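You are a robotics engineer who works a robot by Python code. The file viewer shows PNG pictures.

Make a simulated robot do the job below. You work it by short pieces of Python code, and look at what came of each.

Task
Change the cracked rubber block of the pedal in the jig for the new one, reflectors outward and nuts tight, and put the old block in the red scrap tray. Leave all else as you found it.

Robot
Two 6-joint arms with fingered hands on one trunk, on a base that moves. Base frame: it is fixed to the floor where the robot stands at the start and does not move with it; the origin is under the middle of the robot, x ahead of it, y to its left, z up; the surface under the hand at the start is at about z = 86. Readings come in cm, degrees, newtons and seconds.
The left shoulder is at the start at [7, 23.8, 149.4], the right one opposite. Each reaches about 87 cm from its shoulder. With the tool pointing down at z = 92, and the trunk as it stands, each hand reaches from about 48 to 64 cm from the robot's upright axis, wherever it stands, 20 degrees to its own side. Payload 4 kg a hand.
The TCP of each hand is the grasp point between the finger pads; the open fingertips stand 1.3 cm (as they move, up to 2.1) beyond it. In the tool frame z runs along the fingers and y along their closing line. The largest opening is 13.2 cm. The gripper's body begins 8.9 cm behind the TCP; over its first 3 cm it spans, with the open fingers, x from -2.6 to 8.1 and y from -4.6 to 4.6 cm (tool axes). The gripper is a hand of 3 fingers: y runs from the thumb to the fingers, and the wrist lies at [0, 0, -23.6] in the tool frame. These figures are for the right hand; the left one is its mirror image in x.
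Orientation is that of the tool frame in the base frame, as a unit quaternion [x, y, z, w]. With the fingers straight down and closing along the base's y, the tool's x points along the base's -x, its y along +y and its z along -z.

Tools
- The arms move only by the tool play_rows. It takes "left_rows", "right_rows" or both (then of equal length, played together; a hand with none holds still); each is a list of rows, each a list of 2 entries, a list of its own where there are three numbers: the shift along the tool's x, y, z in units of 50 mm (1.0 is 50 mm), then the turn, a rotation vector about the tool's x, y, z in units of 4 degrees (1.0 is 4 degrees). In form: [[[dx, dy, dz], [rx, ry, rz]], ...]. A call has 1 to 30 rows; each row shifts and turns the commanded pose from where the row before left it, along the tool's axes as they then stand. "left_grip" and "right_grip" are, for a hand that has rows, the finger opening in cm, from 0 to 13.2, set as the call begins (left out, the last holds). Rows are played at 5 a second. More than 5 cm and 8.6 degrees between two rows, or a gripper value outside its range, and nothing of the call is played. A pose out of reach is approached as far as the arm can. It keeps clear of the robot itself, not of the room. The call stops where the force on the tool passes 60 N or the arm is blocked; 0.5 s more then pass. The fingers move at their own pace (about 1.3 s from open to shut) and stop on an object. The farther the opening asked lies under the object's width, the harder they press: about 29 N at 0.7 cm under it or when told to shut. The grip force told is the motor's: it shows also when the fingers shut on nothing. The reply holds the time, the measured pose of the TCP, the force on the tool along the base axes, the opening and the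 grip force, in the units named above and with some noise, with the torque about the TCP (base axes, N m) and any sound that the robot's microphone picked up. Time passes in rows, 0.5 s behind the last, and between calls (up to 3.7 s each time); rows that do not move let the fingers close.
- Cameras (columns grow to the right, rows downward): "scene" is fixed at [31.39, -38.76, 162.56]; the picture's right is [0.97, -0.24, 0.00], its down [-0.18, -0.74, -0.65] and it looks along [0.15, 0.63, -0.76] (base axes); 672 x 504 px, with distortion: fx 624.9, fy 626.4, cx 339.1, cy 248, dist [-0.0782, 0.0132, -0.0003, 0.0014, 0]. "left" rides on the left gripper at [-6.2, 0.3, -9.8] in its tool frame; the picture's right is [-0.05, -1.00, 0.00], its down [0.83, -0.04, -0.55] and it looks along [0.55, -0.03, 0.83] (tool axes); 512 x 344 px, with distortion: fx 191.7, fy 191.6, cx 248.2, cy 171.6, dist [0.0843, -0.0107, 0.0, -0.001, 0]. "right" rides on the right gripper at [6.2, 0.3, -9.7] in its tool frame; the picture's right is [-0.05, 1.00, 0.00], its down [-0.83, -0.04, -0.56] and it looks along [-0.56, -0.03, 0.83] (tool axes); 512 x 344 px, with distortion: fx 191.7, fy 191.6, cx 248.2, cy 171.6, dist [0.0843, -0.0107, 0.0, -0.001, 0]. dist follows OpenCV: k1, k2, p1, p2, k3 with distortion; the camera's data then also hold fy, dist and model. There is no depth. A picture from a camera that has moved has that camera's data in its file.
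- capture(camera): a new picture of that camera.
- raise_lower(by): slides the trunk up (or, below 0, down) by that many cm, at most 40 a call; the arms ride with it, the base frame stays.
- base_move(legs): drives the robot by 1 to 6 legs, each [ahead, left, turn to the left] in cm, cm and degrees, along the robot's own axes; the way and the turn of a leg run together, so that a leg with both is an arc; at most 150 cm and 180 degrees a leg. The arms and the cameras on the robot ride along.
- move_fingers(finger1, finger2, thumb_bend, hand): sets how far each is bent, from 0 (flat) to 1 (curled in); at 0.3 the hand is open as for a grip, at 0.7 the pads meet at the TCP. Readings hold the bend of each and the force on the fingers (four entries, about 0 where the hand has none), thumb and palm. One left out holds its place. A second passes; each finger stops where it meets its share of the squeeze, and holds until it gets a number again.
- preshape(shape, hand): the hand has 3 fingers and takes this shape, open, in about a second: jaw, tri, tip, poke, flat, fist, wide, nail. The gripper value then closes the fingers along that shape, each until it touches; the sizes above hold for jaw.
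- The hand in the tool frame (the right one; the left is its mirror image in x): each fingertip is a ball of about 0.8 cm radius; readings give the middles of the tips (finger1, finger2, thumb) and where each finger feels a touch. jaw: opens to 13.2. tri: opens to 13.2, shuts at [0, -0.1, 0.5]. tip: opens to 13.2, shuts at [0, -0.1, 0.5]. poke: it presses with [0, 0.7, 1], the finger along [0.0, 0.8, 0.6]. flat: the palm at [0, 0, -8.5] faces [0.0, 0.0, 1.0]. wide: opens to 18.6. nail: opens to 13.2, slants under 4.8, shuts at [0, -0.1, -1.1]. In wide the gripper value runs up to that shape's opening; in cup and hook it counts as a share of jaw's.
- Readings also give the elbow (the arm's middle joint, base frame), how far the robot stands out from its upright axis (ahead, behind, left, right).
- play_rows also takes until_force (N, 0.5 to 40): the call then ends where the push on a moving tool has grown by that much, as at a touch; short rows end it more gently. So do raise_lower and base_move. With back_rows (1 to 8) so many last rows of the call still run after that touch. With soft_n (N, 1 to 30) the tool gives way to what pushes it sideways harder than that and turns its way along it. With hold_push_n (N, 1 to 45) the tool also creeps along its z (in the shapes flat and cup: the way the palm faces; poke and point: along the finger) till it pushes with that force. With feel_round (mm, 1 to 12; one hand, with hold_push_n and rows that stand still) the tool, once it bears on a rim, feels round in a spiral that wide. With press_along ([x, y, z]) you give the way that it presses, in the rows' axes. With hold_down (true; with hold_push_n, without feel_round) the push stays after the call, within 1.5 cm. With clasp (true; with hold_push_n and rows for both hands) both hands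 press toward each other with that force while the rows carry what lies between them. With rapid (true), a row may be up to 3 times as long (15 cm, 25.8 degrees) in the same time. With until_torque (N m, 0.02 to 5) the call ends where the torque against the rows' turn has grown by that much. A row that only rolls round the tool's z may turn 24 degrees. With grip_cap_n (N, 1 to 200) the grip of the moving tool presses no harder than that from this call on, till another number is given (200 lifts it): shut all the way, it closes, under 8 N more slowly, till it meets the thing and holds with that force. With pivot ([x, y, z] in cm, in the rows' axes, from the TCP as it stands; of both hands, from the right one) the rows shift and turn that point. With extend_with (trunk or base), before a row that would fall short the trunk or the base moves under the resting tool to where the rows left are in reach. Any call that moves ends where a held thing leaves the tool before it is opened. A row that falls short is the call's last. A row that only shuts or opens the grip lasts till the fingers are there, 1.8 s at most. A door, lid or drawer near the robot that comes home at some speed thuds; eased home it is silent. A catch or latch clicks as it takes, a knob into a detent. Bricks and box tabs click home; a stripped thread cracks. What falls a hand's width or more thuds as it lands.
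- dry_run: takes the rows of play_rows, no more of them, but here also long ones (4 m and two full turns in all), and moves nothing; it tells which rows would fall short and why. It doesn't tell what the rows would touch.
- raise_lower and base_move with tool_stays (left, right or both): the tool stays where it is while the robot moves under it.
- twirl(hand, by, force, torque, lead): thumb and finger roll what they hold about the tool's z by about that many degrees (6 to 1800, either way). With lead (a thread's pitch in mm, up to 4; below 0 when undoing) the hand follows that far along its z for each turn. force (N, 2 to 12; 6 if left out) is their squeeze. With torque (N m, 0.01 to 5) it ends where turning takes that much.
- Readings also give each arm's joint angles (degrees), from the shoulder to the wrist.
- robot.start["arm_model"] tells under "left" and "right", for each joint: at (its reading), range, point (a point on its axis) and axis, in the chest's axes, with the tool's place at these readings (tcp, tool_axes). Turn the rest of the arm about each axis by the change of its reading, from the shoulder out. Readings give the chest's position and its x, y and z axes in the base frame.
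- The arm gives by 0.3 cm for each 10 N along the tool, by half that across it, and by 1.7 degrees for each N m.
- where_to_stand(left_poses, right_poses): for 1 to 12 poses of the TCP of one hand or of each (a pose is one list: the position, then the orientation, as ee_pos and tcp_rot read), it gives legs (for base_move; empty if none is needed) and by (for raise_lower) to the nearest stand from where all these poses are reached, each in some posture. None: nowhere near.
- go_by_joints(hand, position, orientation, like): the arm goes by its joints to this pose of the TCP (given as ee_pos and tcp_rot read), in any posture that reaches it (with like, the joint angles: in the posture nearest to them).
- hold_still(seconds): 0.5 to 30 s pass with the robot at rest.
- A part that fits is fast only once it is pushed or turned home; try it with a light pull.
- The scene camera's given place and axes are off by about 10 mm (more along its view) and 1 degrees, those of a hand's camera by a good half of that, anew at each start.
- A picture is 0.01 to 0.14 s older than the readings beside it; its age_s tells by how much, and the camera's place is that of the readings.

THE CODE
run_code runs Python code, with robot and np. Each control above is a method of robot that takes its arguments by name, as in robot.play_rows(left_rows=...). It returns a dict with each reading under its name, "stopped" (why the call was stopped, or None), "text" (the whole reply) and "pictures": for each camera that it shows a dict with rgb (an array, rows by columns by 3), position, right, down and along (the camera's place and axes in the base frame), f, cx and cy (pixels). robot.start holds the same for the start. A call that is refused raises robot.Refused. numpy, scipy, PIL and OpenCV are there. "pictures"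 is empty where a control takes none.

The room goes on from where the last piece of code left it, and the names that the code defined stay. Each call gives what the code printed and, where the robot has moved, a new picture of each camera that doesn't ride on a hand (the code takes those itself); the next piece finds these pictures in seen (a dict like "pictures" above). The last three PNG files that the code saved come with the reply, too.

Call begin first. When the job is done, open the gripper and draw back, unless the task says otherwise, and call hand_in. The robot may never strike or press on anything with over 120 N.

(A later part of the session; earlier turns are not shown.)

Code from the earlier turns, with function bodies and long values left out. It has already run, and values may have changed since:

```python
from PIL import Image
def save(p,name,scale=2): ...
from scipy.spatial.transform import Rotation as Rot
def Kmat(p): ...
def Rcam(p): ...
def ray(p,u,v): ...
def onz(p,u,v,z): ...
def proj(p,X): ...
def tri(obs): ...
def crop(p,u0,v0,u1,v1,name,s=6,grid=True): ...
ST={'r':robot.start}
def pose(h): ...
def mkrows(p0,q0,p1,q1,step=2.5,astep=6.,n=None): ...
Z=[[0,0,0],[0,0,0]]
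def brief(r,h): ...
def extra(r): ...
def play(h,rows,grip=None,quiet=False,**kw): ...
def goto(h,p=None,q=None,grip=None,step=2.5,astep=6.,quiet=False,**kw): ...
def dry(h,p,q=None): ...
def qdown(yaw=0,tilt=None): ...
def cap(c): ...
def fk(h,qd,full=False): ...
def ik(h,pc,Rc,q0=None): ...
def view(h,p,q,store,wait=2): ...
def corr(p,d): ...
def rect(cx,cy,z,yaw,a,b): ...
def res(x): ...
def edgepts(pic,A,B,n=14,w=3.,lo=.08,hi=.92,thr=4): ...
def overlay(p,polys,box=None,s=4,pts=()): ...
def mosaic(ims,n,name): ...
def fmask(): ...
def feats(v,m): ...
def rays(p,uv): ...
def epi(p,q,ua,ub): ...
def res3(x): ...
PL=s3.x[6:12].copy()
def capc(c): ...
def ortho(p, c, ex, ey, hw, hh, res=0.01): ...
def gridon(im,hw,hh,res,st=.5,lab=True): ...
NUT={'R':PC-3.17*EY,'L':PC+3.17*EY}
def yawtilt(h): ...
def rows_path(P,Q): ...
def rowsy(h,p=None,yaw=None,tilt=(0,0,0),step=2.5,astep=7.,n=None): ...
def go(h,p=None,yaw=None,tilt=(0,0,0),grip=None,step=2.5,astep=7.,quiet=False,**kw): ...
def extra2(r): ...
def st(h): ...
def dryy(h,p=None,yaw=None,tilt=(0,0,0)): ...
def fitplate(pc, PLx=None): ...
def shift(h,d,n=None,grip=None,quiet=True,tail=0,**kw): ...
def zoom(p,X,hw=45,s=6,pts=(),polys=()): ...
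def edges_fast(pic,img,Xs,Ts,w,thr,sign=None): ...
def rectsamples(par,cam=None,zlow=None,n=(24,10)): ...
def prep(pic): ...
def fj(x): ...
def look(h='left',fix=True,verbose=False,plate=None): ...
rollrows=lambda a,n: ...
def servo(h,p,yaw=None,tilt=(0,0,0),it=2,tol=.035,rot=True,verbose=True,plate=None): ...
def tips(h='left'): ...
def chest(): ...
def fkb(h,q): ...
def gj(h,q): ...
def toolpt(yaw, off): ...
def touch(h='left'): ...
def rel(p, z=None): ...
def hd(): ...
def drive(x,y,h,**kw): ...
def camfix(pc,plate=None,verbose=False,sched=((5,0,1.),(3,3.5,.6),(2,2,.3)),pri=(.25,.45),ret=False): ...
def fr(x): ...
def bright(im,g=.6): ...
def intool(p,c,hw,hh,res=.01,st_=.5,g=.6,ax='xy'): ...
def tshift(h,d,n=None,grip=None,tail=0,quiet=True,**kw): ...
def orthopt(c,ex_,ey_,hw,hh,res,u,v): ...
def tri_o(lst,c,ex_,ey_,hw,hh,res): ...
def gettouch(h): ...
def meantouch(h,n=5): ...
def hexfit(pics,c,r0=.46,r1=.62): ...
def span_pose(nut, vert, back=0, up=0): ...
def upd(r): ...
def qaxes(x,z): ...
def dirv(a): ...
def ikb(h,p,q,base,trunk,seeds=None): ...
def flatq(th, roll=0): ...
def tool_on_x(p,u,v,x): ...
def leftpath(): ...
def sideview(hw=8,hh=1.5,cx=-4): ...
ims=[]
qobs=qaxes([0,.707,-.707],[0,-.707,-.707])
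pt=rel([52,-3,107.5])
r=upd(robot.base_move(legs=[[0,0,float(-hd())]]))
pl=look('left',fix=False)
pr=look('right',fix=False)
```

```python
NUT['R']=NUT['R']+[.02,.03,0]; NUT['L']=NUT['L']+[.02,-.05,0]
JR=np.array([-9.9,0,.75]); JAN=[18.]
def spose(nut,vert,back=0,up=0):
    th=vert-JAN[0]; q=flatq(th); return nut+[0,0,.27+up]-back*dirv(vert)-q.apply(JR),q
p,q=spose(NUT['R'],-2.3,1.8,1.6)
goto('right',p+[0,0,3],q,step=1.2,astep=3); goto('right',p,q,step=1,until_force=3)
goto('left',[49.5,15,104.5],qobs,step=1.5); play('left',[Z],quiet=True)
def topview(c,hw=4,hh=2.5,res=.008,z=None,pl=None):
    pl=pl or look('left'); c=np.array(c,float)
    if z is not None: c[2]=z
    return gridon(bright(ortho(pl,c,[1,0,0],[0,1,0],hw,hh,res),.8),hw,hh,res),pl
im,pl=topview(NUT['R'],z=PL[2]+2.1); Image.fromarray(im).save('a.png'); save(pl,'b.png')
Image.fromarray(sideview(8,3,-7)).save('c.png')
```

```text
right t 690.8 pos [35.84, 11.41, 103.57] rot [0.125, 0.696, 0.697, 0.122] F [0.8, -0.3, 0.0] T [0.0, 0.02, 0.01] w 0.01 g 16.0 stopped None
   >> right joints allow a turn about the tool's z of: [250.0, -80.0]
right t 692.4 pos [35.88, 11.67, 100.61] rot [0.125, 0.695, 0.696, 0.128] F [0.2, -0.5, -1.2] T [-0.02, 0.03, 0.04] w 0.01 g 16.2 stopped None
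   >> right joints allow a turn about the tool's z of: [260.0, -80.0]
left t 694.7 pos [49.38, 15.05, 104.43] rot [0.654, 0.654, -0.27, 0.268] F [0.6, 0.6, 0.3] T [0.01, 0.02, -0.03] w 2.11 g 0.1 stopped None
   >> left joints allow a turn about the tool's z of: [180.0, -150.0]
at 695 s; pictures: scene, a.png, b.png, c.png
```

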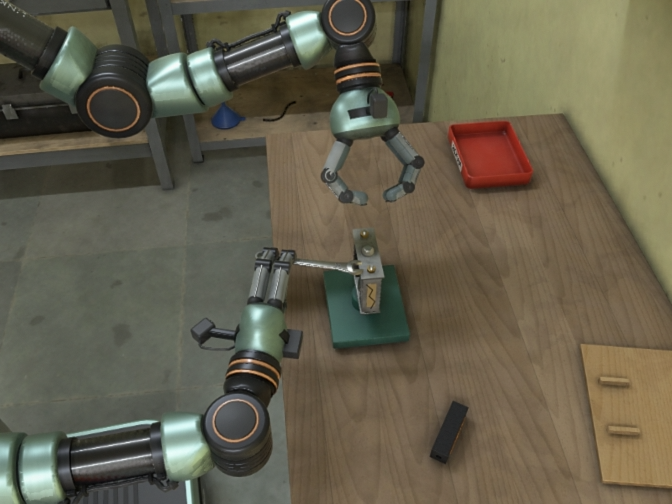

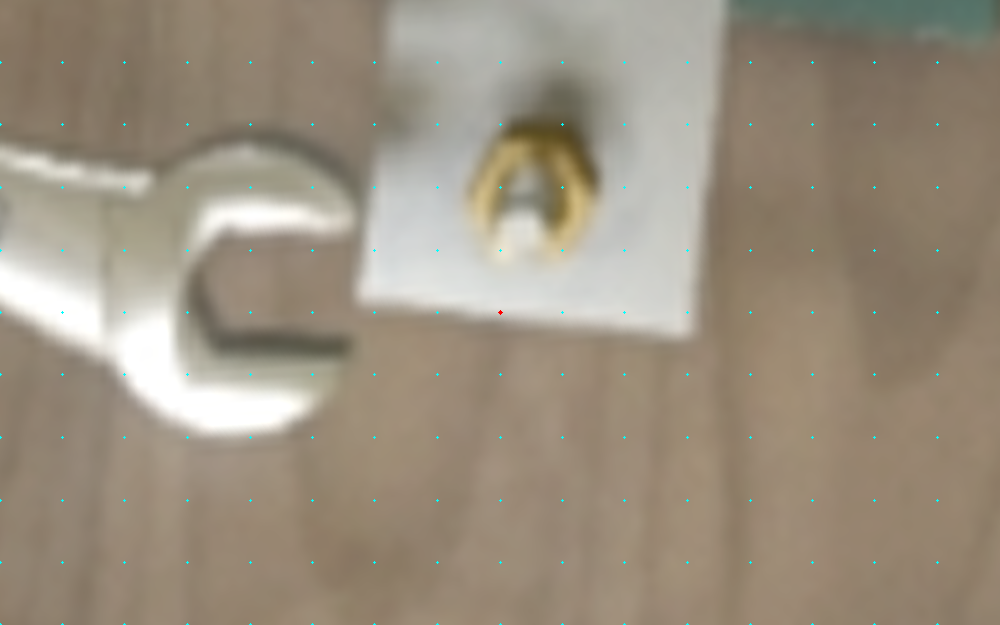

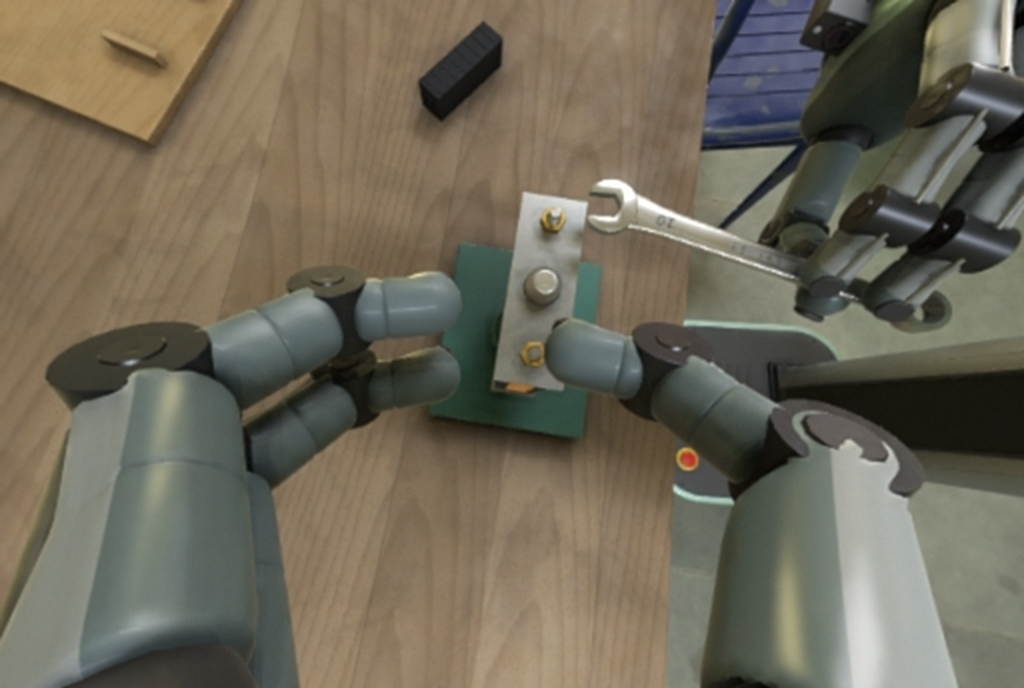

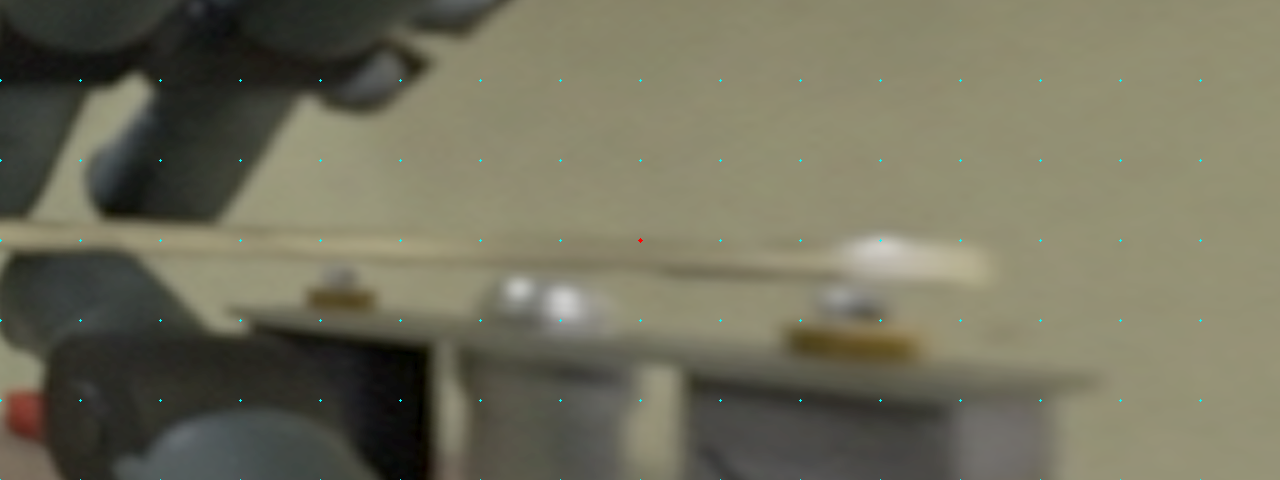

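```python
shift('right',.4*dirv(-2.3),n=1)
r=shift('right',[0,0,-1.15],n=8,tail=1,until_force=2); brief(r,'right')
im,pl=topview(NUT['R'],z=PL[2]+.5); Image.fromarray(im).save('a.png')
Image.fromarray(sideview(8,2,-7)).save('c.png')
```

```text
right t 697.6 pos [36.39, 11.63, 99.7] rot [0.126, 0.695, 0.697, 0.129] F [-0.2, -0.2, -0.7] T [0.05, -0.01, 0.01] w 0.01 g 16.2 stopped None
at 698 s; pictures: scene, a.png, c.png
```

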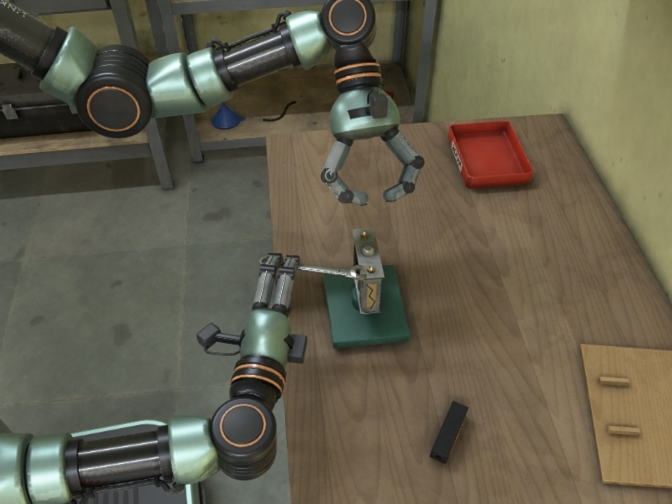

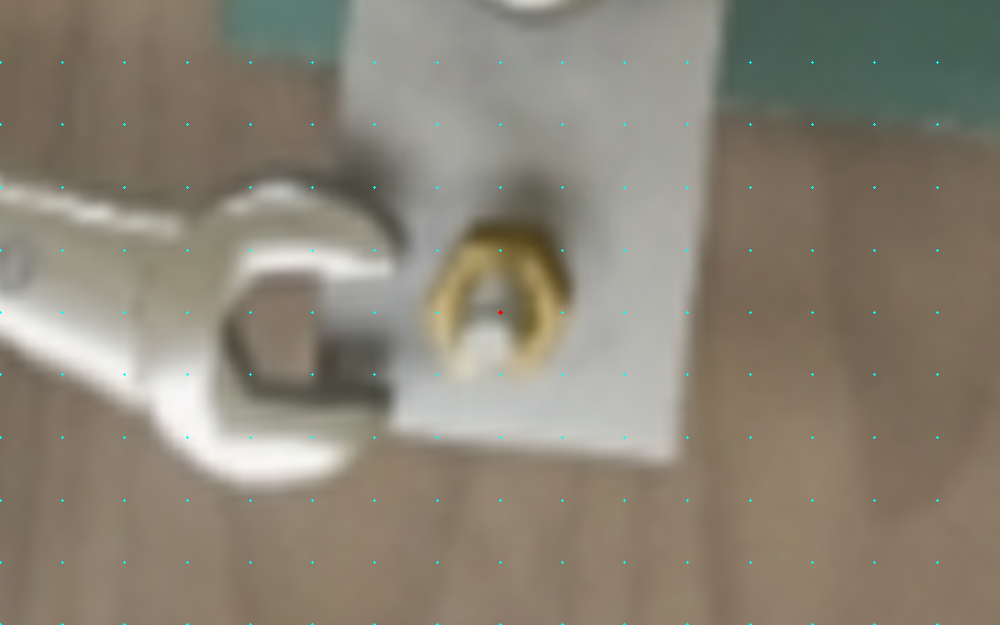

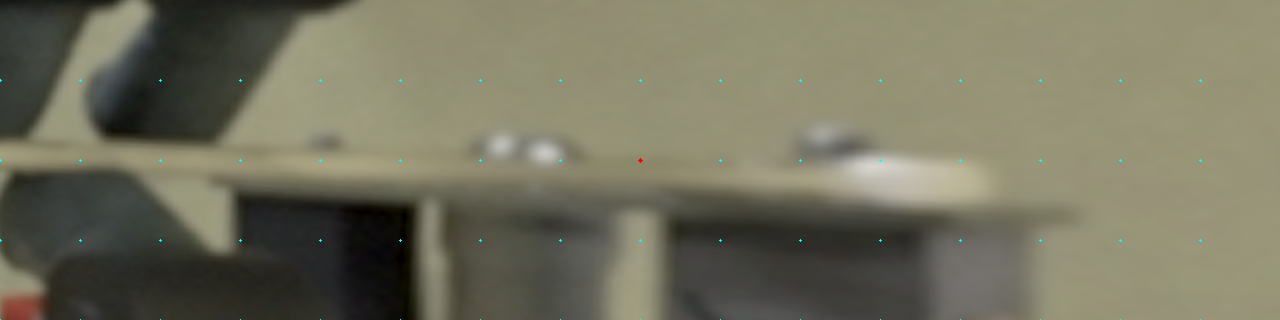

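```python
shift('right',[0,.19,-.1],n=1)
r=shift('right',.7*dirv(-2.3),n=5,tail=1,until_force=3); brief(r,'right')
im,pl=topview(NUT['R'],2.5,2,z=PL[2]+.5); ims=[im]
if not r['stopped']:
    r=shift('right',1.0*dirv(-2.3),n=10,tail=1,until_force=3); brief(r,'right')
im,pl=topview(NUT['R'],2.5,2,z=PL[2]+.5); ims.append(im); mosaic(ims,2,'a.png')
Image.fromarray(sideview(8,2,-7)).save('c.png'); touch('right')
```

```text
right t 699.9 pos [36.85, 11.74, 99.62] rot [0.124, 0.696, 0.696, 0.128] F [-1.3, 1.1, -0.2] T [0.01, 0.0, -0.01] w 0.01 g 16.0 stopped stopped in row 6 (right hand): the force on the tool changed by as much as was asked; the commanded pose now lies on the row's line, as far along as the tool got
    right_touch: [[1.12, 0.22, 0.53], [-1.11, 0.17, 0.5], [-0.01, -0.2, 0.44]]
at 700 s; pictures: scene, a.png, c.png
```

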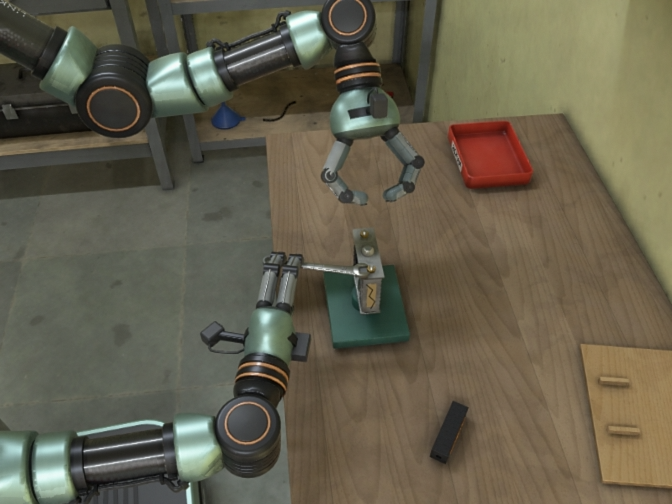

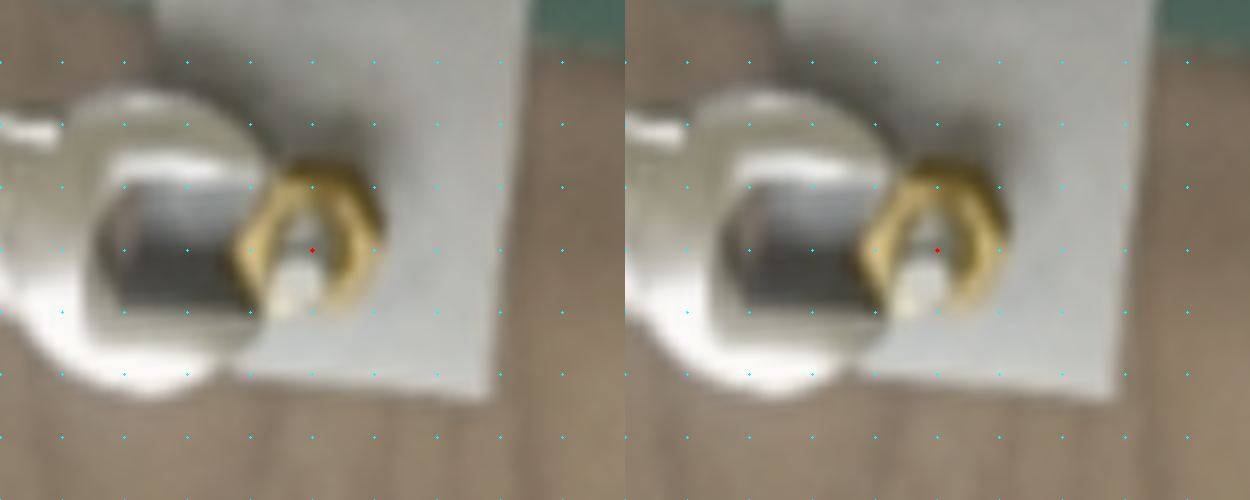

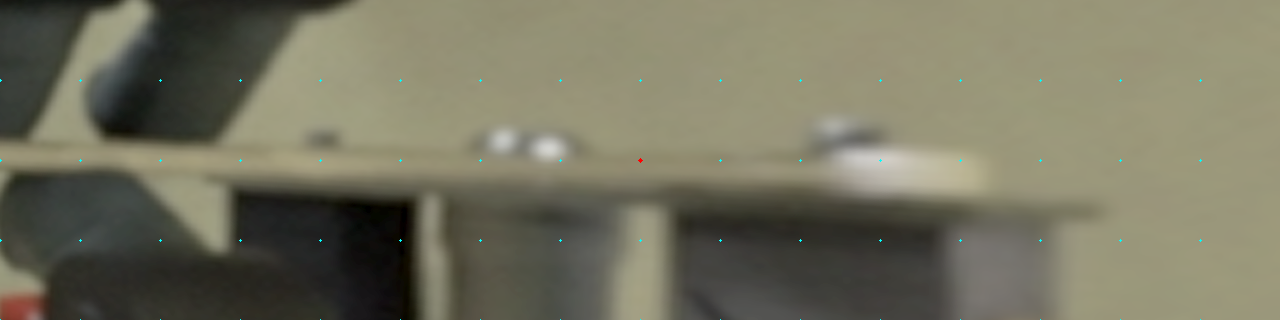

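```python
shift('right',-.15*dirv(-2.3)+[0,.1,-.05],n=1,tail=1)
r=shift('right',1.25*dirv(-2.3),n=12,tail=1,until_force=3.5); brief(r,'right')
im,pl=topview(NUT['R'],2.5,2,z=PL[2]+.5); Image.fromarray(im).save('a.png')
Image.fromarray(sideview(8,2,-7)).save('c.png'); touch('right')
```

```text
right t 702.8 pos [37.35, 11.78, 99.38] rot [0.126, 0.695, 0.696, 0.129] F [-0.2, -0.3, -0.4] T [0.04, -0.03, -0.02] w 0.01 g 16.4 stopped stopped in row 9 (right hand): the force on the tool changed by as much as was asked; the commanded pose now lies on the row's line, as far along as the tool got
    right_touch: [[1.17, 0.21, 0.5], [-1.05, 0.2, 0.52], [0.06, -0.19, 0.39]]
at 703 s; pictures: scene, a.png, c.png
```

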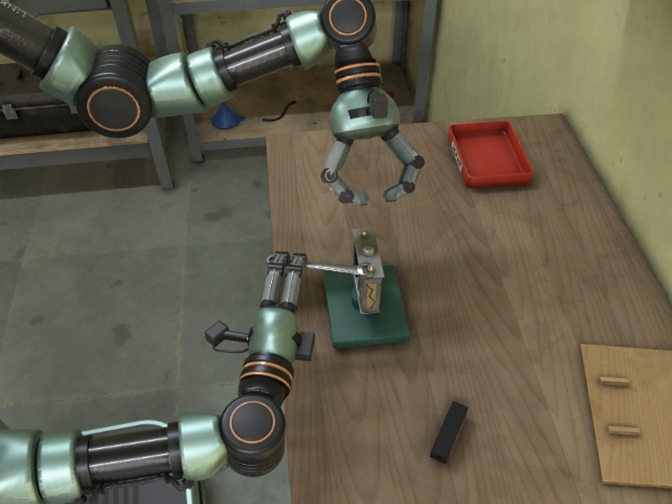

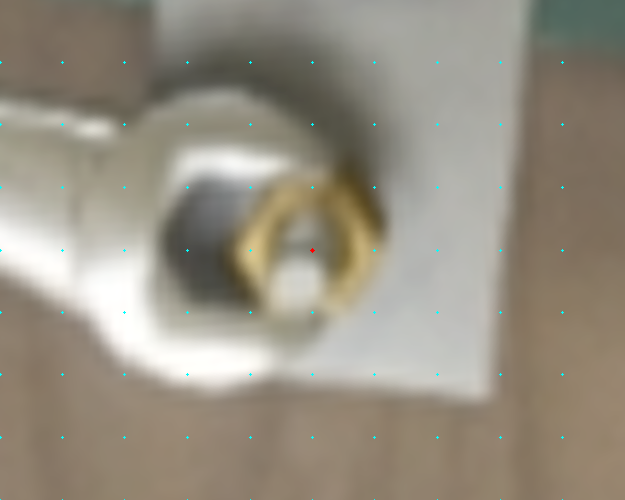

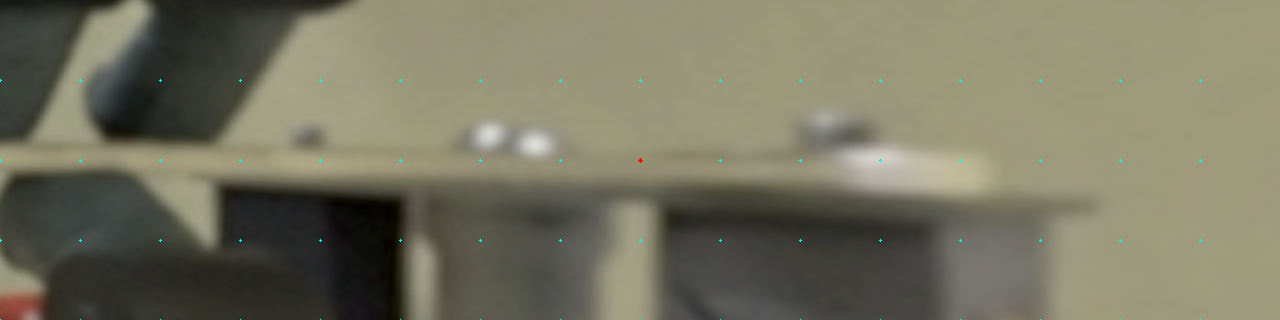

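```python
r=shift('right',.6*dirv(-2.3),n=8,tail=2,until_force=7); brief(r,'right'); print(r.get('right_mean force'))
im,pl=topview(NUT['R'],2.5,2,z=PL[2]+.5); Image.fromarray(im).save('a.png')
Image.fromarray(sideview(8,2,-7)).save('c.png'); touch('right')
```

```text
right t 704.9 pos [37.81, 11.87, 99.51] rot [0.125, 0.695, 0.696, 0.128] F [-2.5, -0.6, 0.6] T [0.03, 0.0, 0.01] w 0.01 g 16.0 stopped None
[-2.79, 0.77, -0.08]
    right_touch: [[1.22, 0.14, 0.48], [-1.15, 0.17, 0.47], [0.0, -0.24, 0.41]]
at 705 s; pictures: scene, a.png, c.png
```

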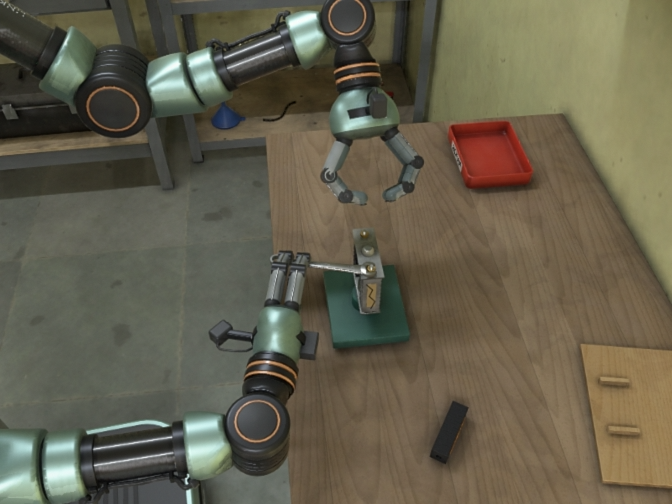

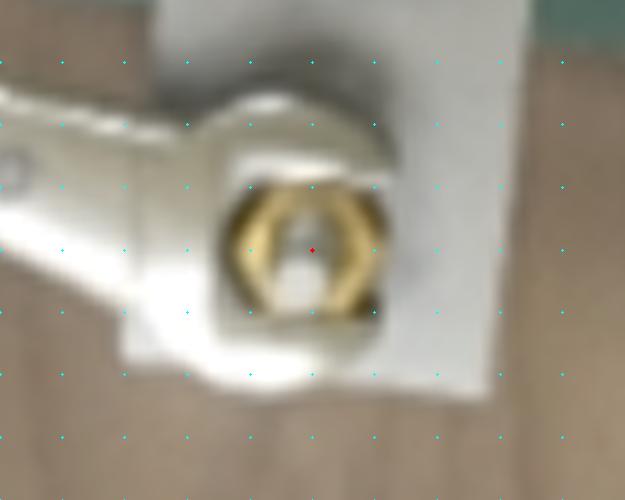

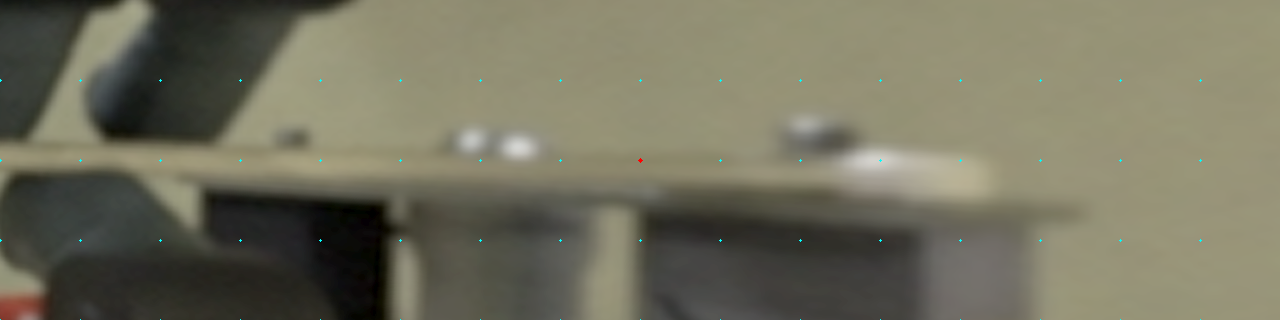

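```python
def nut_torque(nut):
    r=ST['r']; F=np.array(r.get('right_mean force',r['right_contact_force'])); T=np.array(r['right_wrist_torque']); p,q=pose('right')
    return np.cross((p-nut)/100,F)[2]+T[2], q.inv().apply(F)
def turn(nut,deg,piv,n=2,tail=3,**kw):
    p,q=pose('right'); ax=q.inv().apply([0,0,1.])
    r=play('right',[[[0,0,0],[float(a) for a in ax*deg/n/4]]]*n+[Z]*tail,quiet=True,pivot=[float(a) for a in piv],**kw)
    tq,F=nut_torque(nut); t=gettouch('right')
    print('th %.1f torque %.2f'%(np.degrees(np.arctan2(*(-q_x())[[1,0]])),tq),'F',F,'T',r['right_wrist_torque'],'touch',t,r['stopped'] or ''); extra2(r); return tq
def q_x(): return pose('right')[1].apply([1,0,0])
p,q=pose('right'); print(q.inv().apply(NUT['R']-p))
play('right',[Z]*4,0.0,grip_cap_n=28,quiet=True)
PIV=[-9.9,-.2,.6]
for k in range(6):
    tq=turn(NUT['R'],2,PIV)
    if abs(tq)>1.3: break
im,pl=topview(NUT['R']+[-4,1,0],7,4,.0125,z=PL[2]+.5); Image.fromarray(im).save('a.png')
Image.fromarray(sideview(8,2,-4)).save('c.png')
```

```text
[-9.91 -0.81  0.47]
th -18.6 torque 0.01 F [ 0.78 -0.53  0.03] T [0.01, 0.02, 0.02] touch [[1.14, 0.28, 0.46], [-1.13, 0.31, 0.48], [-0.05, -0.09, 0.41]] 
th -16.5 torque -0.03 F [-0.32 -0.62  0.44] T [-0.02, 0.0, 0.01] touch [[1.19, 0.14, 0.49], [-1.09, 0.18, 0.51], [0.02, -0.11, 0.38]] 
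th -14.6 torque -0.01 F [ 0.67 -0.38  0.07] T [0.02, 0.02, 0.0] touch [[1.25, 0.18, 0.5], [-1.17, 0.22, 0.52], [0.01, -0.08, 0.37]] 
th -12.8 torque -0.05 F [ 0.74 -0.84  0.54] T [0.02, 0.04, 0.01] touch [[1.2, 0.25, 0.46], [-1.06, 0.24, 0.49], [0.03, -0.07, 0.41]] 
th -10.8 torque -0.03 F [-0.55 -0.15  0.43] T [-0.03, -0.05, 0.01] touch [[1.17, 0.18, 0.43], [-1.07, 0.17, 0.51], [-0.01, -0.08, 0.4]] 
th -8.6 torque -0.02 F [-0.1  -0.27  0.18] T [0.06, 0.01, 0.0] touch [[1.18, 0.1, 0.51], [-1.07, 0.19, 0.52], [0.01, -0.09, 0.43]]
at 712 s; pictures: scene, a.png, c.png
```

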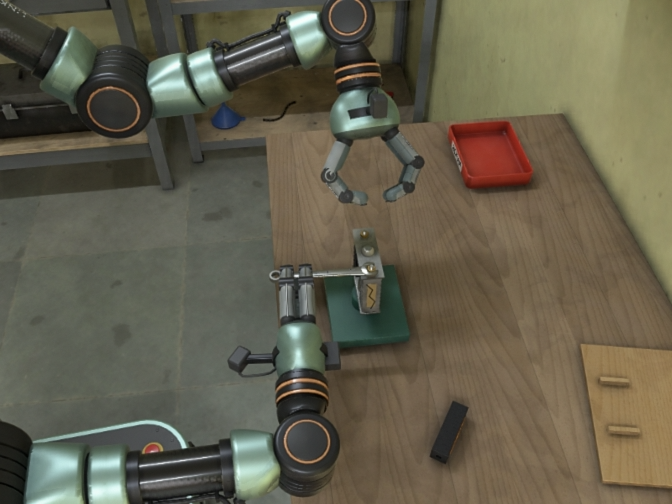

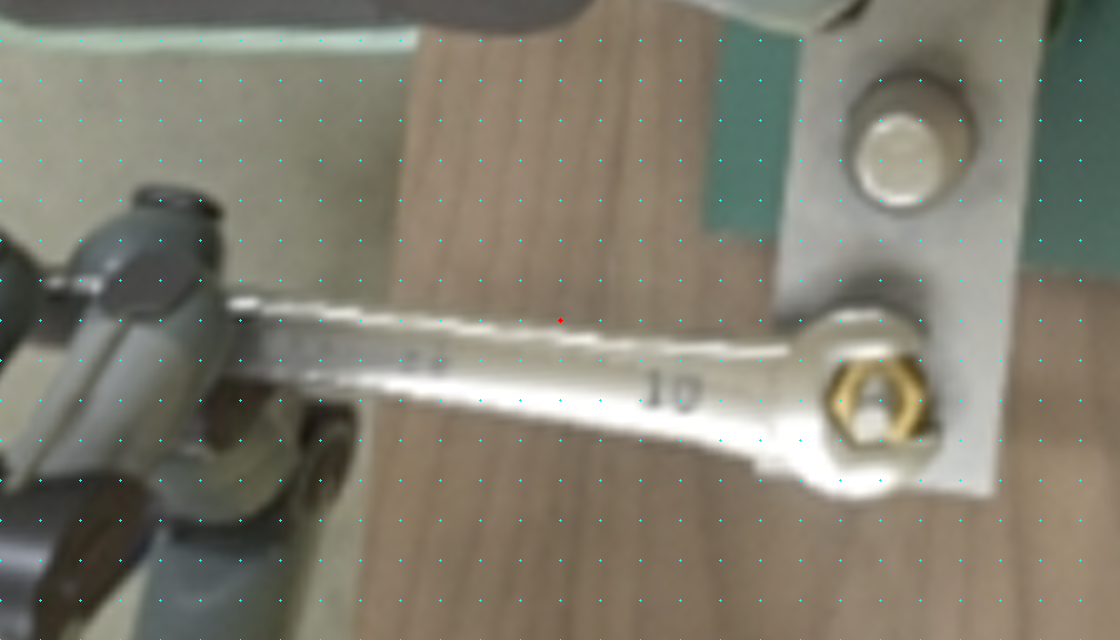

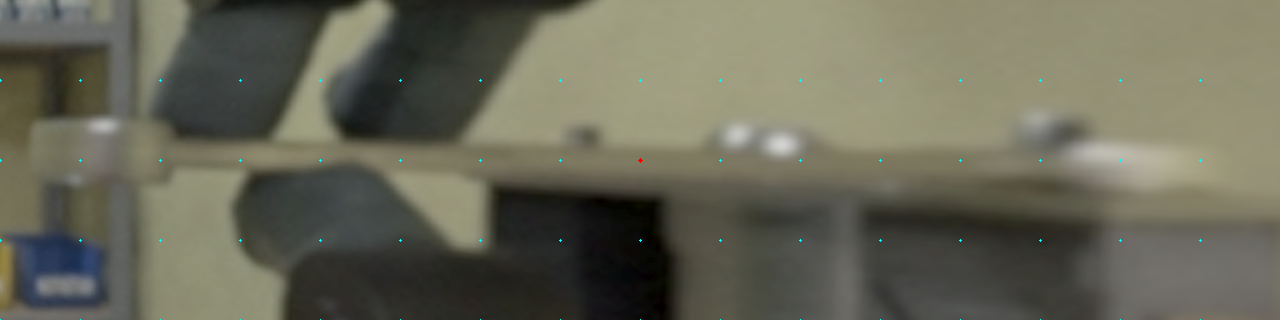

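```python
ims=[topview(NUT['R'],2,2,z=PL[2]+.5)[0]]
for k in range(5):
    tq=turn(NUT['R'],2,PIV)
    if abs(tq)>1.3: break
ims.append(topview(NUT['R'],2,2,z=PL[2]+.5)[0]); mosaic(ims,2,'a.png')
Image.fromarray(sideview(8,2,-4)).save('c.png')
```

```text
th -6.8 torque -0.03 F [-0.55 -0.35  0.38] T [0.02, 0.01, 0.0] touch [[1.17, 0.15, 0.51], [-1.07, 0.19, 0.54], [-0.01, -0.15, 0.38]] 
th -4.8 torque -0.04 F [ 0.33 -0.31  0.27] T [0.04, 0.0, -0.01] touch [[1.16, 0.29, 0.52], [-1.16, 0.21, 0.47], [0.01, -0.05, 0.41]] 
th -2.6 torque -0.07 F [-0.58  0.09  0.68] T [0.01, 0.02, -0.01] touch [[1.18, 0.25, 0.47], [-1.15, 0.15, 0.47], [0.05, -0.12, 0.36]] 
th -0.7 torque -0.08 F [ 0.19 -0.21  0.6 ] T [0.0, 0.0, -0.02] touch [[1.18, 0.23, 0.5], [-1.2, 0.13, 0.54], [0.08, -0.15, 0.41]] 
th 1.5 torque 0.00 F [ 0.69 -0.1   0.26] T [0.06, 0.02, 0.03] touch [[1.18, 0.14, 0.58], [-1.1, 0.27, 0.52], [-0.03, -0.05, 0.42]]
at 718 s; pictures: scene, a.png, c.png
```

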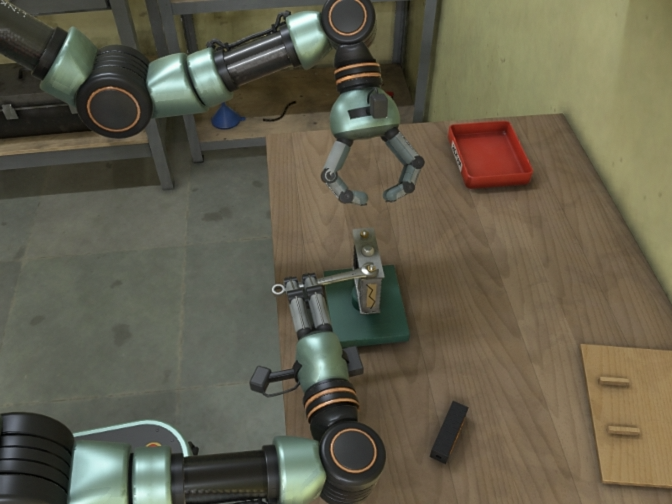

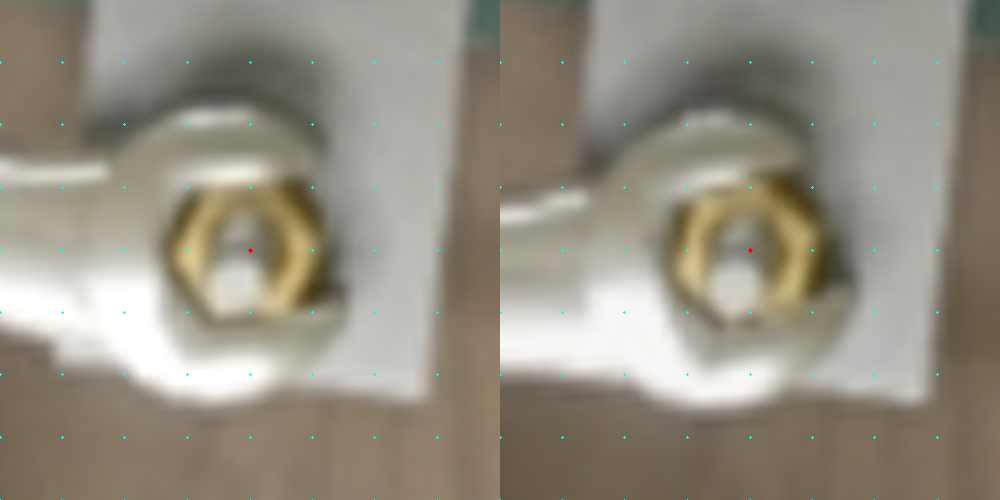

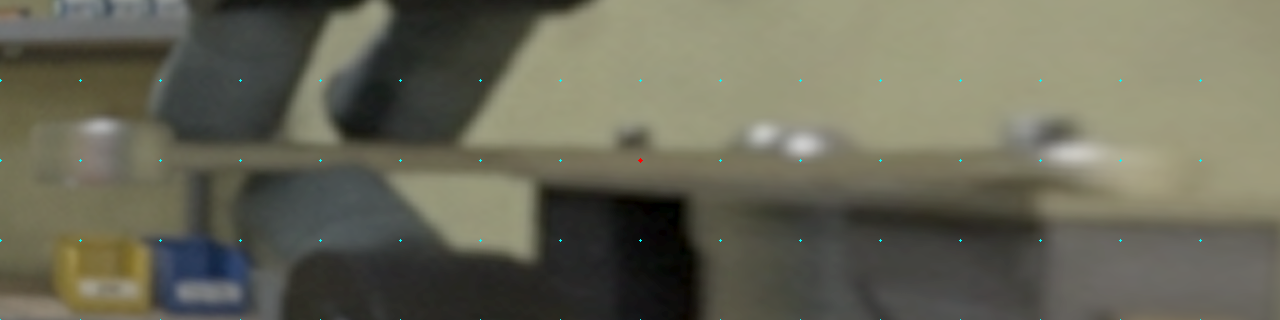

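```python
for k in range(4):
    tq=turn(NUT['R'],-4,PIV)
    if abs(tq)>.3: break
for k in range(10):
    tq=turn(NUT['R'],-2,PIV)
    if abs(tq)>.3: break
im,pl=topview(NUT['R'],2,2,z=PL[2]+.5); Image.fromarray(im).save('a.png')
```

```text
th -2.8 torque 0.03 F [ 0.56 -0.4  -0.05] T [0.02, 0.01, 0.03] touch [[1.27, 0.13, 0.54], [-1.1, 0.22, 0.55], [0.02, -0.06, 0.42]] 
th -6.6 torque 0.07 F [-0.64 -0.63 -0.25] T [0.02, 0.02, 0.04] touch [[1.15, 0.13, 0.49], [-1.07, 0.19, 0.54], [-0.01, -0.18, 0.44]] 
th -10.6 torque 0.11 F [ 0.55 -0.17 -0.66] T [0.0, 0.04, 0.05] touch [[1.21, 0.21, 0.52], [-1.15, 0.21, 0.54], [0.01, -0.24, 0.47]] 
th -14.5 torque 0.11 F [ 0.45  0.01 -0.83] T [0.04, 0.01, 0.03] touch [[1.26, 0.23, 0.42], [-1.07, 0.24, 0.54], [0.04, -0.2, 0.4]] 
th -16.4 torque 0.09 F [ 1.13 -0.05 -0.71] T [0.03, 0.0, 0.03] touch [[1.19, 0.2, 0.51], [-1.09, 0.17, 0.56], [0.01, -0.18, 0.43]] 
th -18.3 torque 0.09 F [ 1.49 -0.2  -0.76] T [0.07, 0.01, 0.02] touch [[1.23, 0.19, 0.51], [-1.04, 0.18, 0.53], [0.0, -0.21, 0.38]] 
th -20.5 torque 0.11 F [ 0.92 -0.3  -1.07] T [0.04, 0.01, 0.01] touch [[1.2, 0.2, 0.48], [-1.12, 0.22, 0.53], [0.05, -0.19, 0.42]] 
th -22.4 torque 0.10 F [ 2.2   0.17 -0.85] T [0.0, -0.05, 0.03] touch [[1.16, 0.14, 0.49], [-1.09, 0.2, 0.43], [-0.05, -0.25, 0.37]] 
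th -24.2 torque 0.03 F [ 3.05  0.08 -0.6 ] T [0.02, -0.02, -0.01] touch [[1.16, 0.17, 0.57], [-1.09, 0.17, 0.44], [0.0, -0.17, 0.42]] 
th -26.7 torque 0.07 F [ 3.03 -0.07 -1.09] T [0.04, 0.0, -0.02] touch [[1.25, 0.22, 0.52], [-1.12, 0.21, 0.5], [0.03, -0.2, 0.45]] 
th -28.4 torque 0.03 F [ 3.08 -0.14 -0.89] T [0.01, 0.0, -0.04] touch [[1.23, 0.18, 0.46], [-1.08, 0.2, 0.47], [-0.02, -0.22, 0.34]] 
th -30.7 torque 0.13 F [ 2.86 -0.15 -1.28] T [0.08, -0.02, 0.02] touch [[1.24, 0.17, 0.5], [-1.11, 0.15, 0.56], [-0.02, -0.17, 0.44]] 
th -32.4 torque 0.10 F [ 2.72 -0.44 -0.98] T [0.03, 0.0, 0.02] touch [[1.24, 0.24, 0.47], [-1.09, 0.22, 0.48], [-0.02, -0.19, 0.4]] 
th -34.6 torque 0.10 F [ 0.6  -0.24 -0.77] T [0.03, -0.02, 0.03] touch [[1.2, 0.16, 0.49], [-1.04, 0.23, 0.5], [-0.11, -0.24, 0.48]]
at 734 s; pictures: scene, a.png
```

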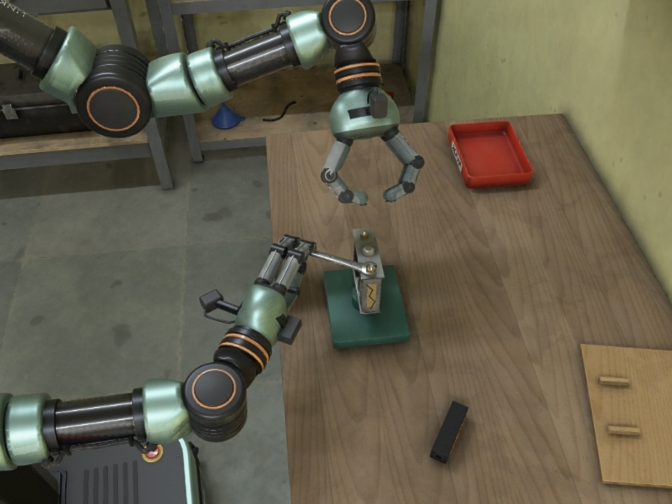

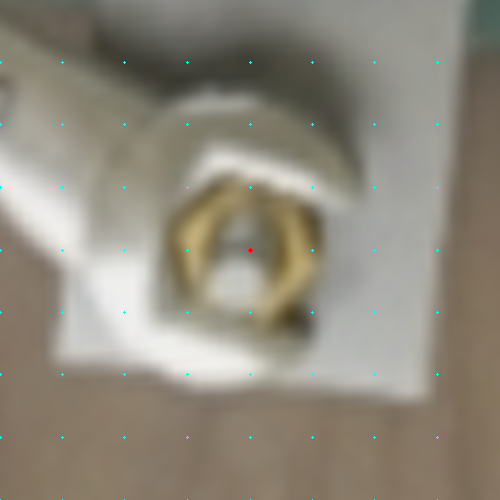

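```python
shift('left',[1,0,2])
PIV=[-9.85,-.2,.5]
for k in range(8):
    tq=turn(NUT['R'],-3,PIV,tail=5)
    if abs(tq)>.3 or ST['r']['stopped'] or 'out of reach' in ST['r']['text']: break
im,pl=topview(NUT['R'],2,2,z=PL[2]+.5); Image.fromarray(im).save('a.png'); print(ST['r']['right_joint angles'])
```

```text
th -36.8 torque 0.07 F [ 1.01  0.11 -0.56] T [0.01, -0.06, 0.02] touch [[1.23, 0.15, 0.46], [-1.09, 0.14, 0.52], [0.03, -0.15, 0.35]] 
th -36.8 torque 0.08 F [ 1.45 -0.   -0.94] T [-0.01, 0.01, 0.0] touch [[1.25, 0.12, 0.55], [-1.04, 0.25, 0.43], [-0.05, -0.2, 0.36]] 
th -36.8 torque 0.11 F [ 1.58  0.02 -1.13] T [-0.01, -0.02, 0.01] touch [[1.28, 0.18, 0.54], [-1.02, 0.17, 0.5], [-0.01, -0.24, 0.48]] 
th -36.8 torque 0.12 F [ 1.41  0.11 -1.04] T [-0.01, -0.03, 0.03] touch [[1.19, 0.19, 0.49], [-1.11, 0.22, 0.54], [-0.01, -0.17, 0.37]] 
th -36.8 torque 0.06 F [ 1.54  0.14 -0.68] T [0.01, -0.02, 0.0] touch [[1.19, 0.23, 0.51], [-1.18, 0.16, 0.48], [0.08, -0.24, 0.39]] 
th -36.8 torque 0.13 F [ 1.2  -0.07 -1.16] T [0.0, -0.02, 0.02] touch [[1.22, 0.24, 0.59], [-1.17, 0.23, 0.48], [0.01, -0.3, 0.44]] 
th -36.8 torque 0.08 F [ 1.44  0.29 -0.84] T [-0.02, -0.05, 0.01] touch [[1.23, 0.14, 0.64], [-1.08, 0.2, 0.49], [0.01, -0.16, 0.38]] 
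th -36.8 torque 0.10 F [ 1.36  0.37 -1.12] T [0.01, -0.03, 0.0] touch [[1.16, 0.19, 0.53], [-1.05, 0.16, 0.43], [-0.05, -0.19, 0.41]] 
[-8.0, -9.8, 0.0, 92.8, 84.3, -54.1, -96.9]
at 747 s; pictures: scene, a.png
```

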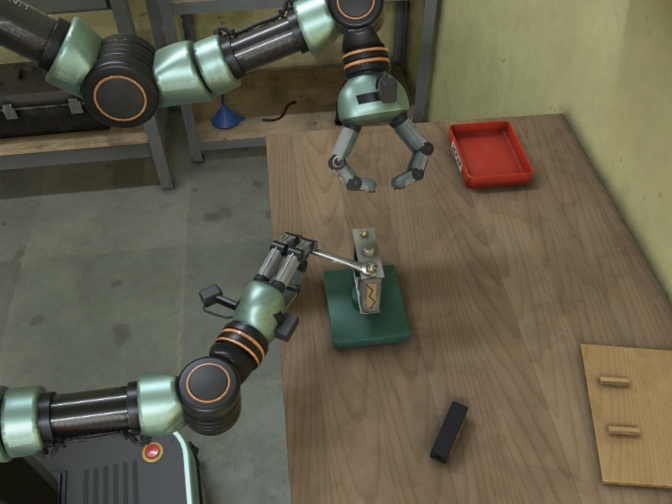

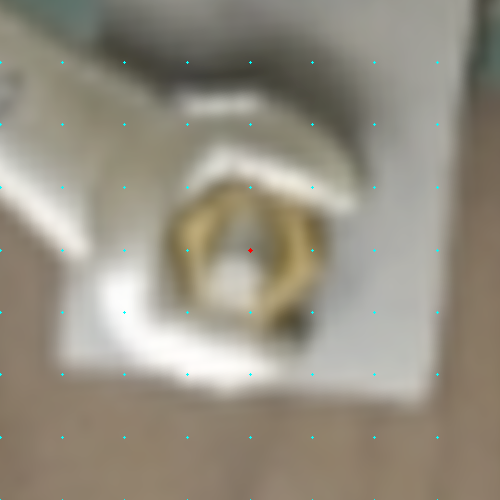

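```python
print(ST['r']['text'])
p,q=pose('right'); ax=q.inv().apply([0,0,1.])
print(robot.dry_run(right_rows=[[[0,0,0],[0,0,0]]]*2)['text'])
```

```text
time_s: 746.7
left_ee_pos: [50.48, 15.13, 106.49]
left_tcp_rot: [0.652, 0.655, -0.27, 0.27]
left_contact_force: [-0.2, 0.5, -0.8]
left_mean force: [0.12, -0.01, 0.21]
left_wrist_torque: [-0.01, 0.0, -0.04]
left_width: 2.11
left_grip_force: 0.0
left_shape: nail
left_bend: [0.69, 0.69, 0.52]
left_finger forces: [0.0, 0.0, 0.0, 0.0, 0.0, 0.0]
left_fingertips: [[-1.16, 1.88, -0.99], [1.18, 1.85, -1.08], [-0.01, -2.01, -1.21]]
left_joint angles: [44.1, -6.2, 0.0, 64.4, 41.1, -101.0, 15.5]
left_elbow: [19.58, 33.69, 116.14]
right_ee_pos: [39.18, 14.24, 99.41]
right_tcp_rot: [0.222, 0.671, 0.671, 0.225]
right_contact_force: [-1.3, 0.4, -0.4]
right_mean force: [-1.76, -0.08, 0.36]
right_wrist_torque: [0.01, -0.03, 0.0]
right_width: 0.01
right_grip_force: 28.0
right_shape: jaw
right_bend: [0.7, 0.71, 0.7]
right_finger forces: [13.3, 14.7, 0.0, 0.0, 27.9, 0.0]
right_fingertips: [[1.22, 0.67, 0.44], [-1.26, 0.72, 0.49], [-0.01, -0.77, 0.36]]
right_touch: [[1.16, 0.19, 0.53], [-1.05, 0.16, 0.43], [-0.05, -0.19, 0.41]]
right_joint angles: [-8.0, -9.8, 0.0, 92.8, 84.3, -54.1, -96.9]
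right_elbow: [-6.38, -5.16, 105.23]
right joints allow a turn about the tool's z of: [270.0, -70.0]
trunk travel left (down, up): [-81.5, 12.5]
robot x, y, heading: [-11.9, 13.58, -0.4]
stands out: [69.5, 25.2, 29.8, 30.1]
chest position: [-11.75, 13.57, 136.81]
chest axes: [[1.0, -0.0044, -0.0021], [0.0044, 1.0, -0.0001], [0.0021, 0.0001, 1.0]]
every row is in reach
right fingertips at the last pose, as now bent (base frame): [[38.4, 15.4, 100.1], [40.4, 14.0, 100.1], [39.3, 14.6, 98.7]]
at 747 s; pictures: scene
```

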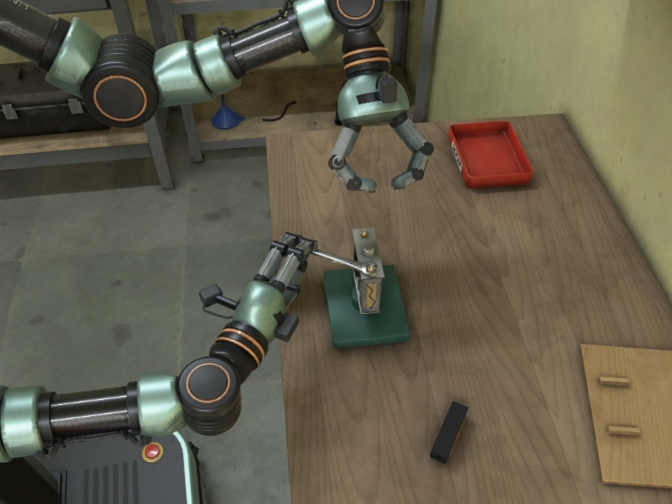

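```python
for k in range(7):
    tq=turn(NUT['R'],6,PIV,n=3,tail=5)
    if abs(tq)>.5 or ST['r']['stopped']: break
def thnow(): return np.degrees(np.arctan2(*(-q_x())[[1,0]]))
turn(NUT['R'],-2.5,PIV)
r=shift('right',-1.9*dirv(thnow()+17.5),n=10,tail=1,until_force=6); brief(r,'right')
play('right',[Z]*2,0.0,grip_cap_n=16,quiet=True)
im,pl=topview(NUT['R'],3,2,z=PL[2]+.4); Image.fromarray(im).save('a.png'); print(hexfit([pl],NUT['R']+[0,0,.35]))
```

```text
th -31.0 torque 0.03 F [ 1.47  0.   -0.35] T [-0.03, -0.02, 0.0] touch [[1.2, 0.18, 0.55], [-1.06, 0.22, 0.47], [-0.01, -0.16, 0.38]] 
th -25.1 torque -0.05 F [ 0.53 -0.44  0.61] T [0.05, -0.03, 0.01] touch [[1.16, 0.17, 0.55], [-1.11, 0.19, 0.51], [-0.02, -0.16, 0.48]] 
th -19.1 torque -0.01 F [ 2.64 -0.1   0.44] T [0.01, 0.03, 0.04] touch [[1.18, 0.1, 0.48], [-1.15, 0.26, 0.53], [-0.01, -0.18, 0.37]] 
th -13.0 torque -0.05 F [0.84 0.07 0.54] T [0.03, -0.05, 0.01] touch [[1.24, 0.23, 0.53], [-1.09, 0.14, 0.54], [0.02, -0.27, 0.47]] 
th -7.0 torque -0.03 F [ 0.47 -0.51  0.79] T [0.03, -0.01, 0.05] touch [[1.2, 0.12, 0.43], [-1.13, 0.18, 0.5], [0.04, -0.22, 0.36]] 
th -1.2 torque -0.05 F [0.25 0.18 0.73] T [0.02, 0.02, 0.02] touch [[1.17, 0.17, 0.47], [-1.11, 0.2, 0.57], [0.04, -0.25, 0.41]] 
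th 4.9 torque -0.04 F [-1.33 -0.06  0.85] T [0.02, -0.01, 0.03] touch [[1.21, 0.19, 0.5], [-1.01, 0.19, 0.53], [-0.05, -0.18, 0.31]] 
th 2.5 torque 0.00 F [ 0.11 -0.04  0.04] T [0.0, 0.02, 0.01] touch [[1.14, 0.16, 0.47], [-1.13, 0.21, 0.52], [0.01, -0.16, 0.43]] 
right t 762.6 pos [35.6, 7.06, 99.29] rot [-0.017, 0.706, 0.708, -0.014] F [0.5, 0.2, 1.4] T [0.01, 0.02, 0.0] w 0.01 g 27.9 stopped None
(np.float64(14.675177170694267), array([14.7]), array([0.09, 0.18]))
at 763 s; pictures: scene, a.png
```

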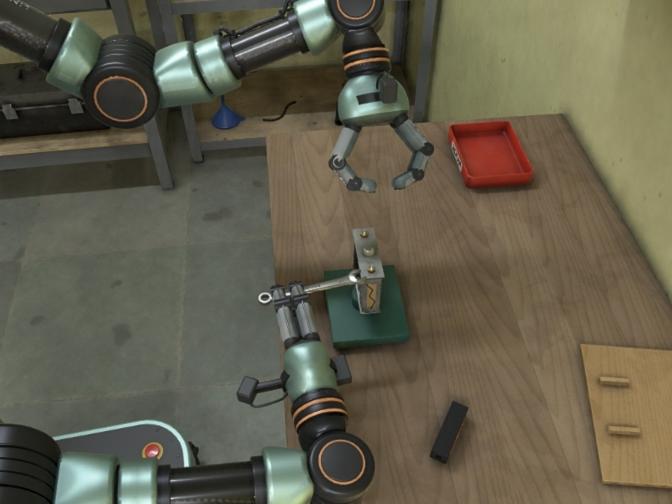

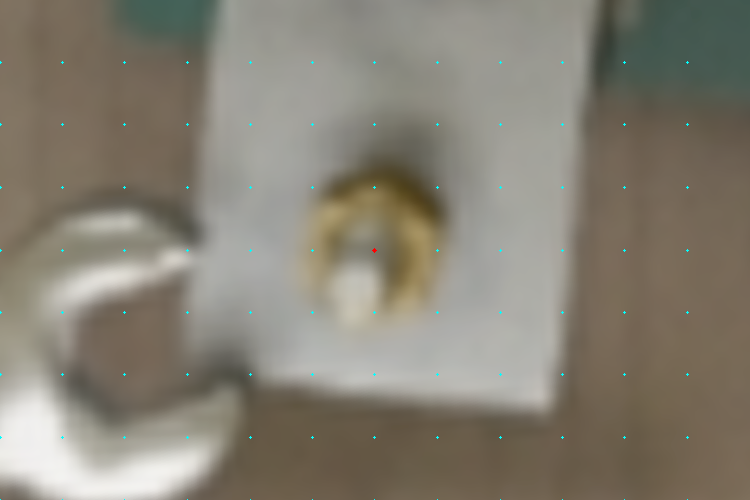

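```python
shift('right',[-.8,0,.6],n=2)
drive(-12,19,0,tool_stays='right')
JR=np.array([-9.9,-.45,.5])
p,q=spose(NUT['L'],-1.5,2.0,.6)
goto('right',p+[-1,0,0],q,step=1,astep=3); goto('right',p,q,step=.5,until_force=3)
goto('left',[49,19.5,104.8],qobs,step=1.5); play('left',[Z],quiet=True)
im,pl=topview(NUT['L'],z=PL[2]+1.1); Image.fromarray(im).save('a.png')
Image.fromarray(sideview(8,2,-7)).save('c.png'); print(hexfit([pl],NUT['L']+[0,0,.35]))
```

```text
base [-12.25, 18.93, 0.2] None [69.5, 25.4, 29.8, 39.4]
right t 769.3 pos [35.61, 18.07, 100.14] rot [0.12, 0.697, 0.697, 0.121] F [0.1, -0.2, -1.0] T [0.0, 0.02, 0.01] w 0.01 g 16.1 stopped None
   >> right joints allow a turn about the tool's z of: [260.0, -80.0]
right t 770.1 pos [36.26, 17.81, 100.05] rot [0.121, 0.696, 0.697, 0.12] F [-0.9, 0.3, -0.6] T [0.0, -0.01, 0.0] w 0.01 g 16.0 stopped None
   >> right joints allow a turn about the tool's z of: [260.0, -80.0]
left t 771.0 pos [49.0, 19.39, 104.96] rot [0.651, 0.655, -0.27, 0.27] F [-0.9, 0.1, 0.0] T [0.01, -0.02, -0.02] w 2.11 g 0.1 stopped None
   >> left joints allow a turn about the tool's z of: [180.0, -150.0]
(np.float64(-2.573178880994721), array([-2.6]), array([0.04, 0.17]))
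at 771 s; pictures: scene, a.png, c.png
```

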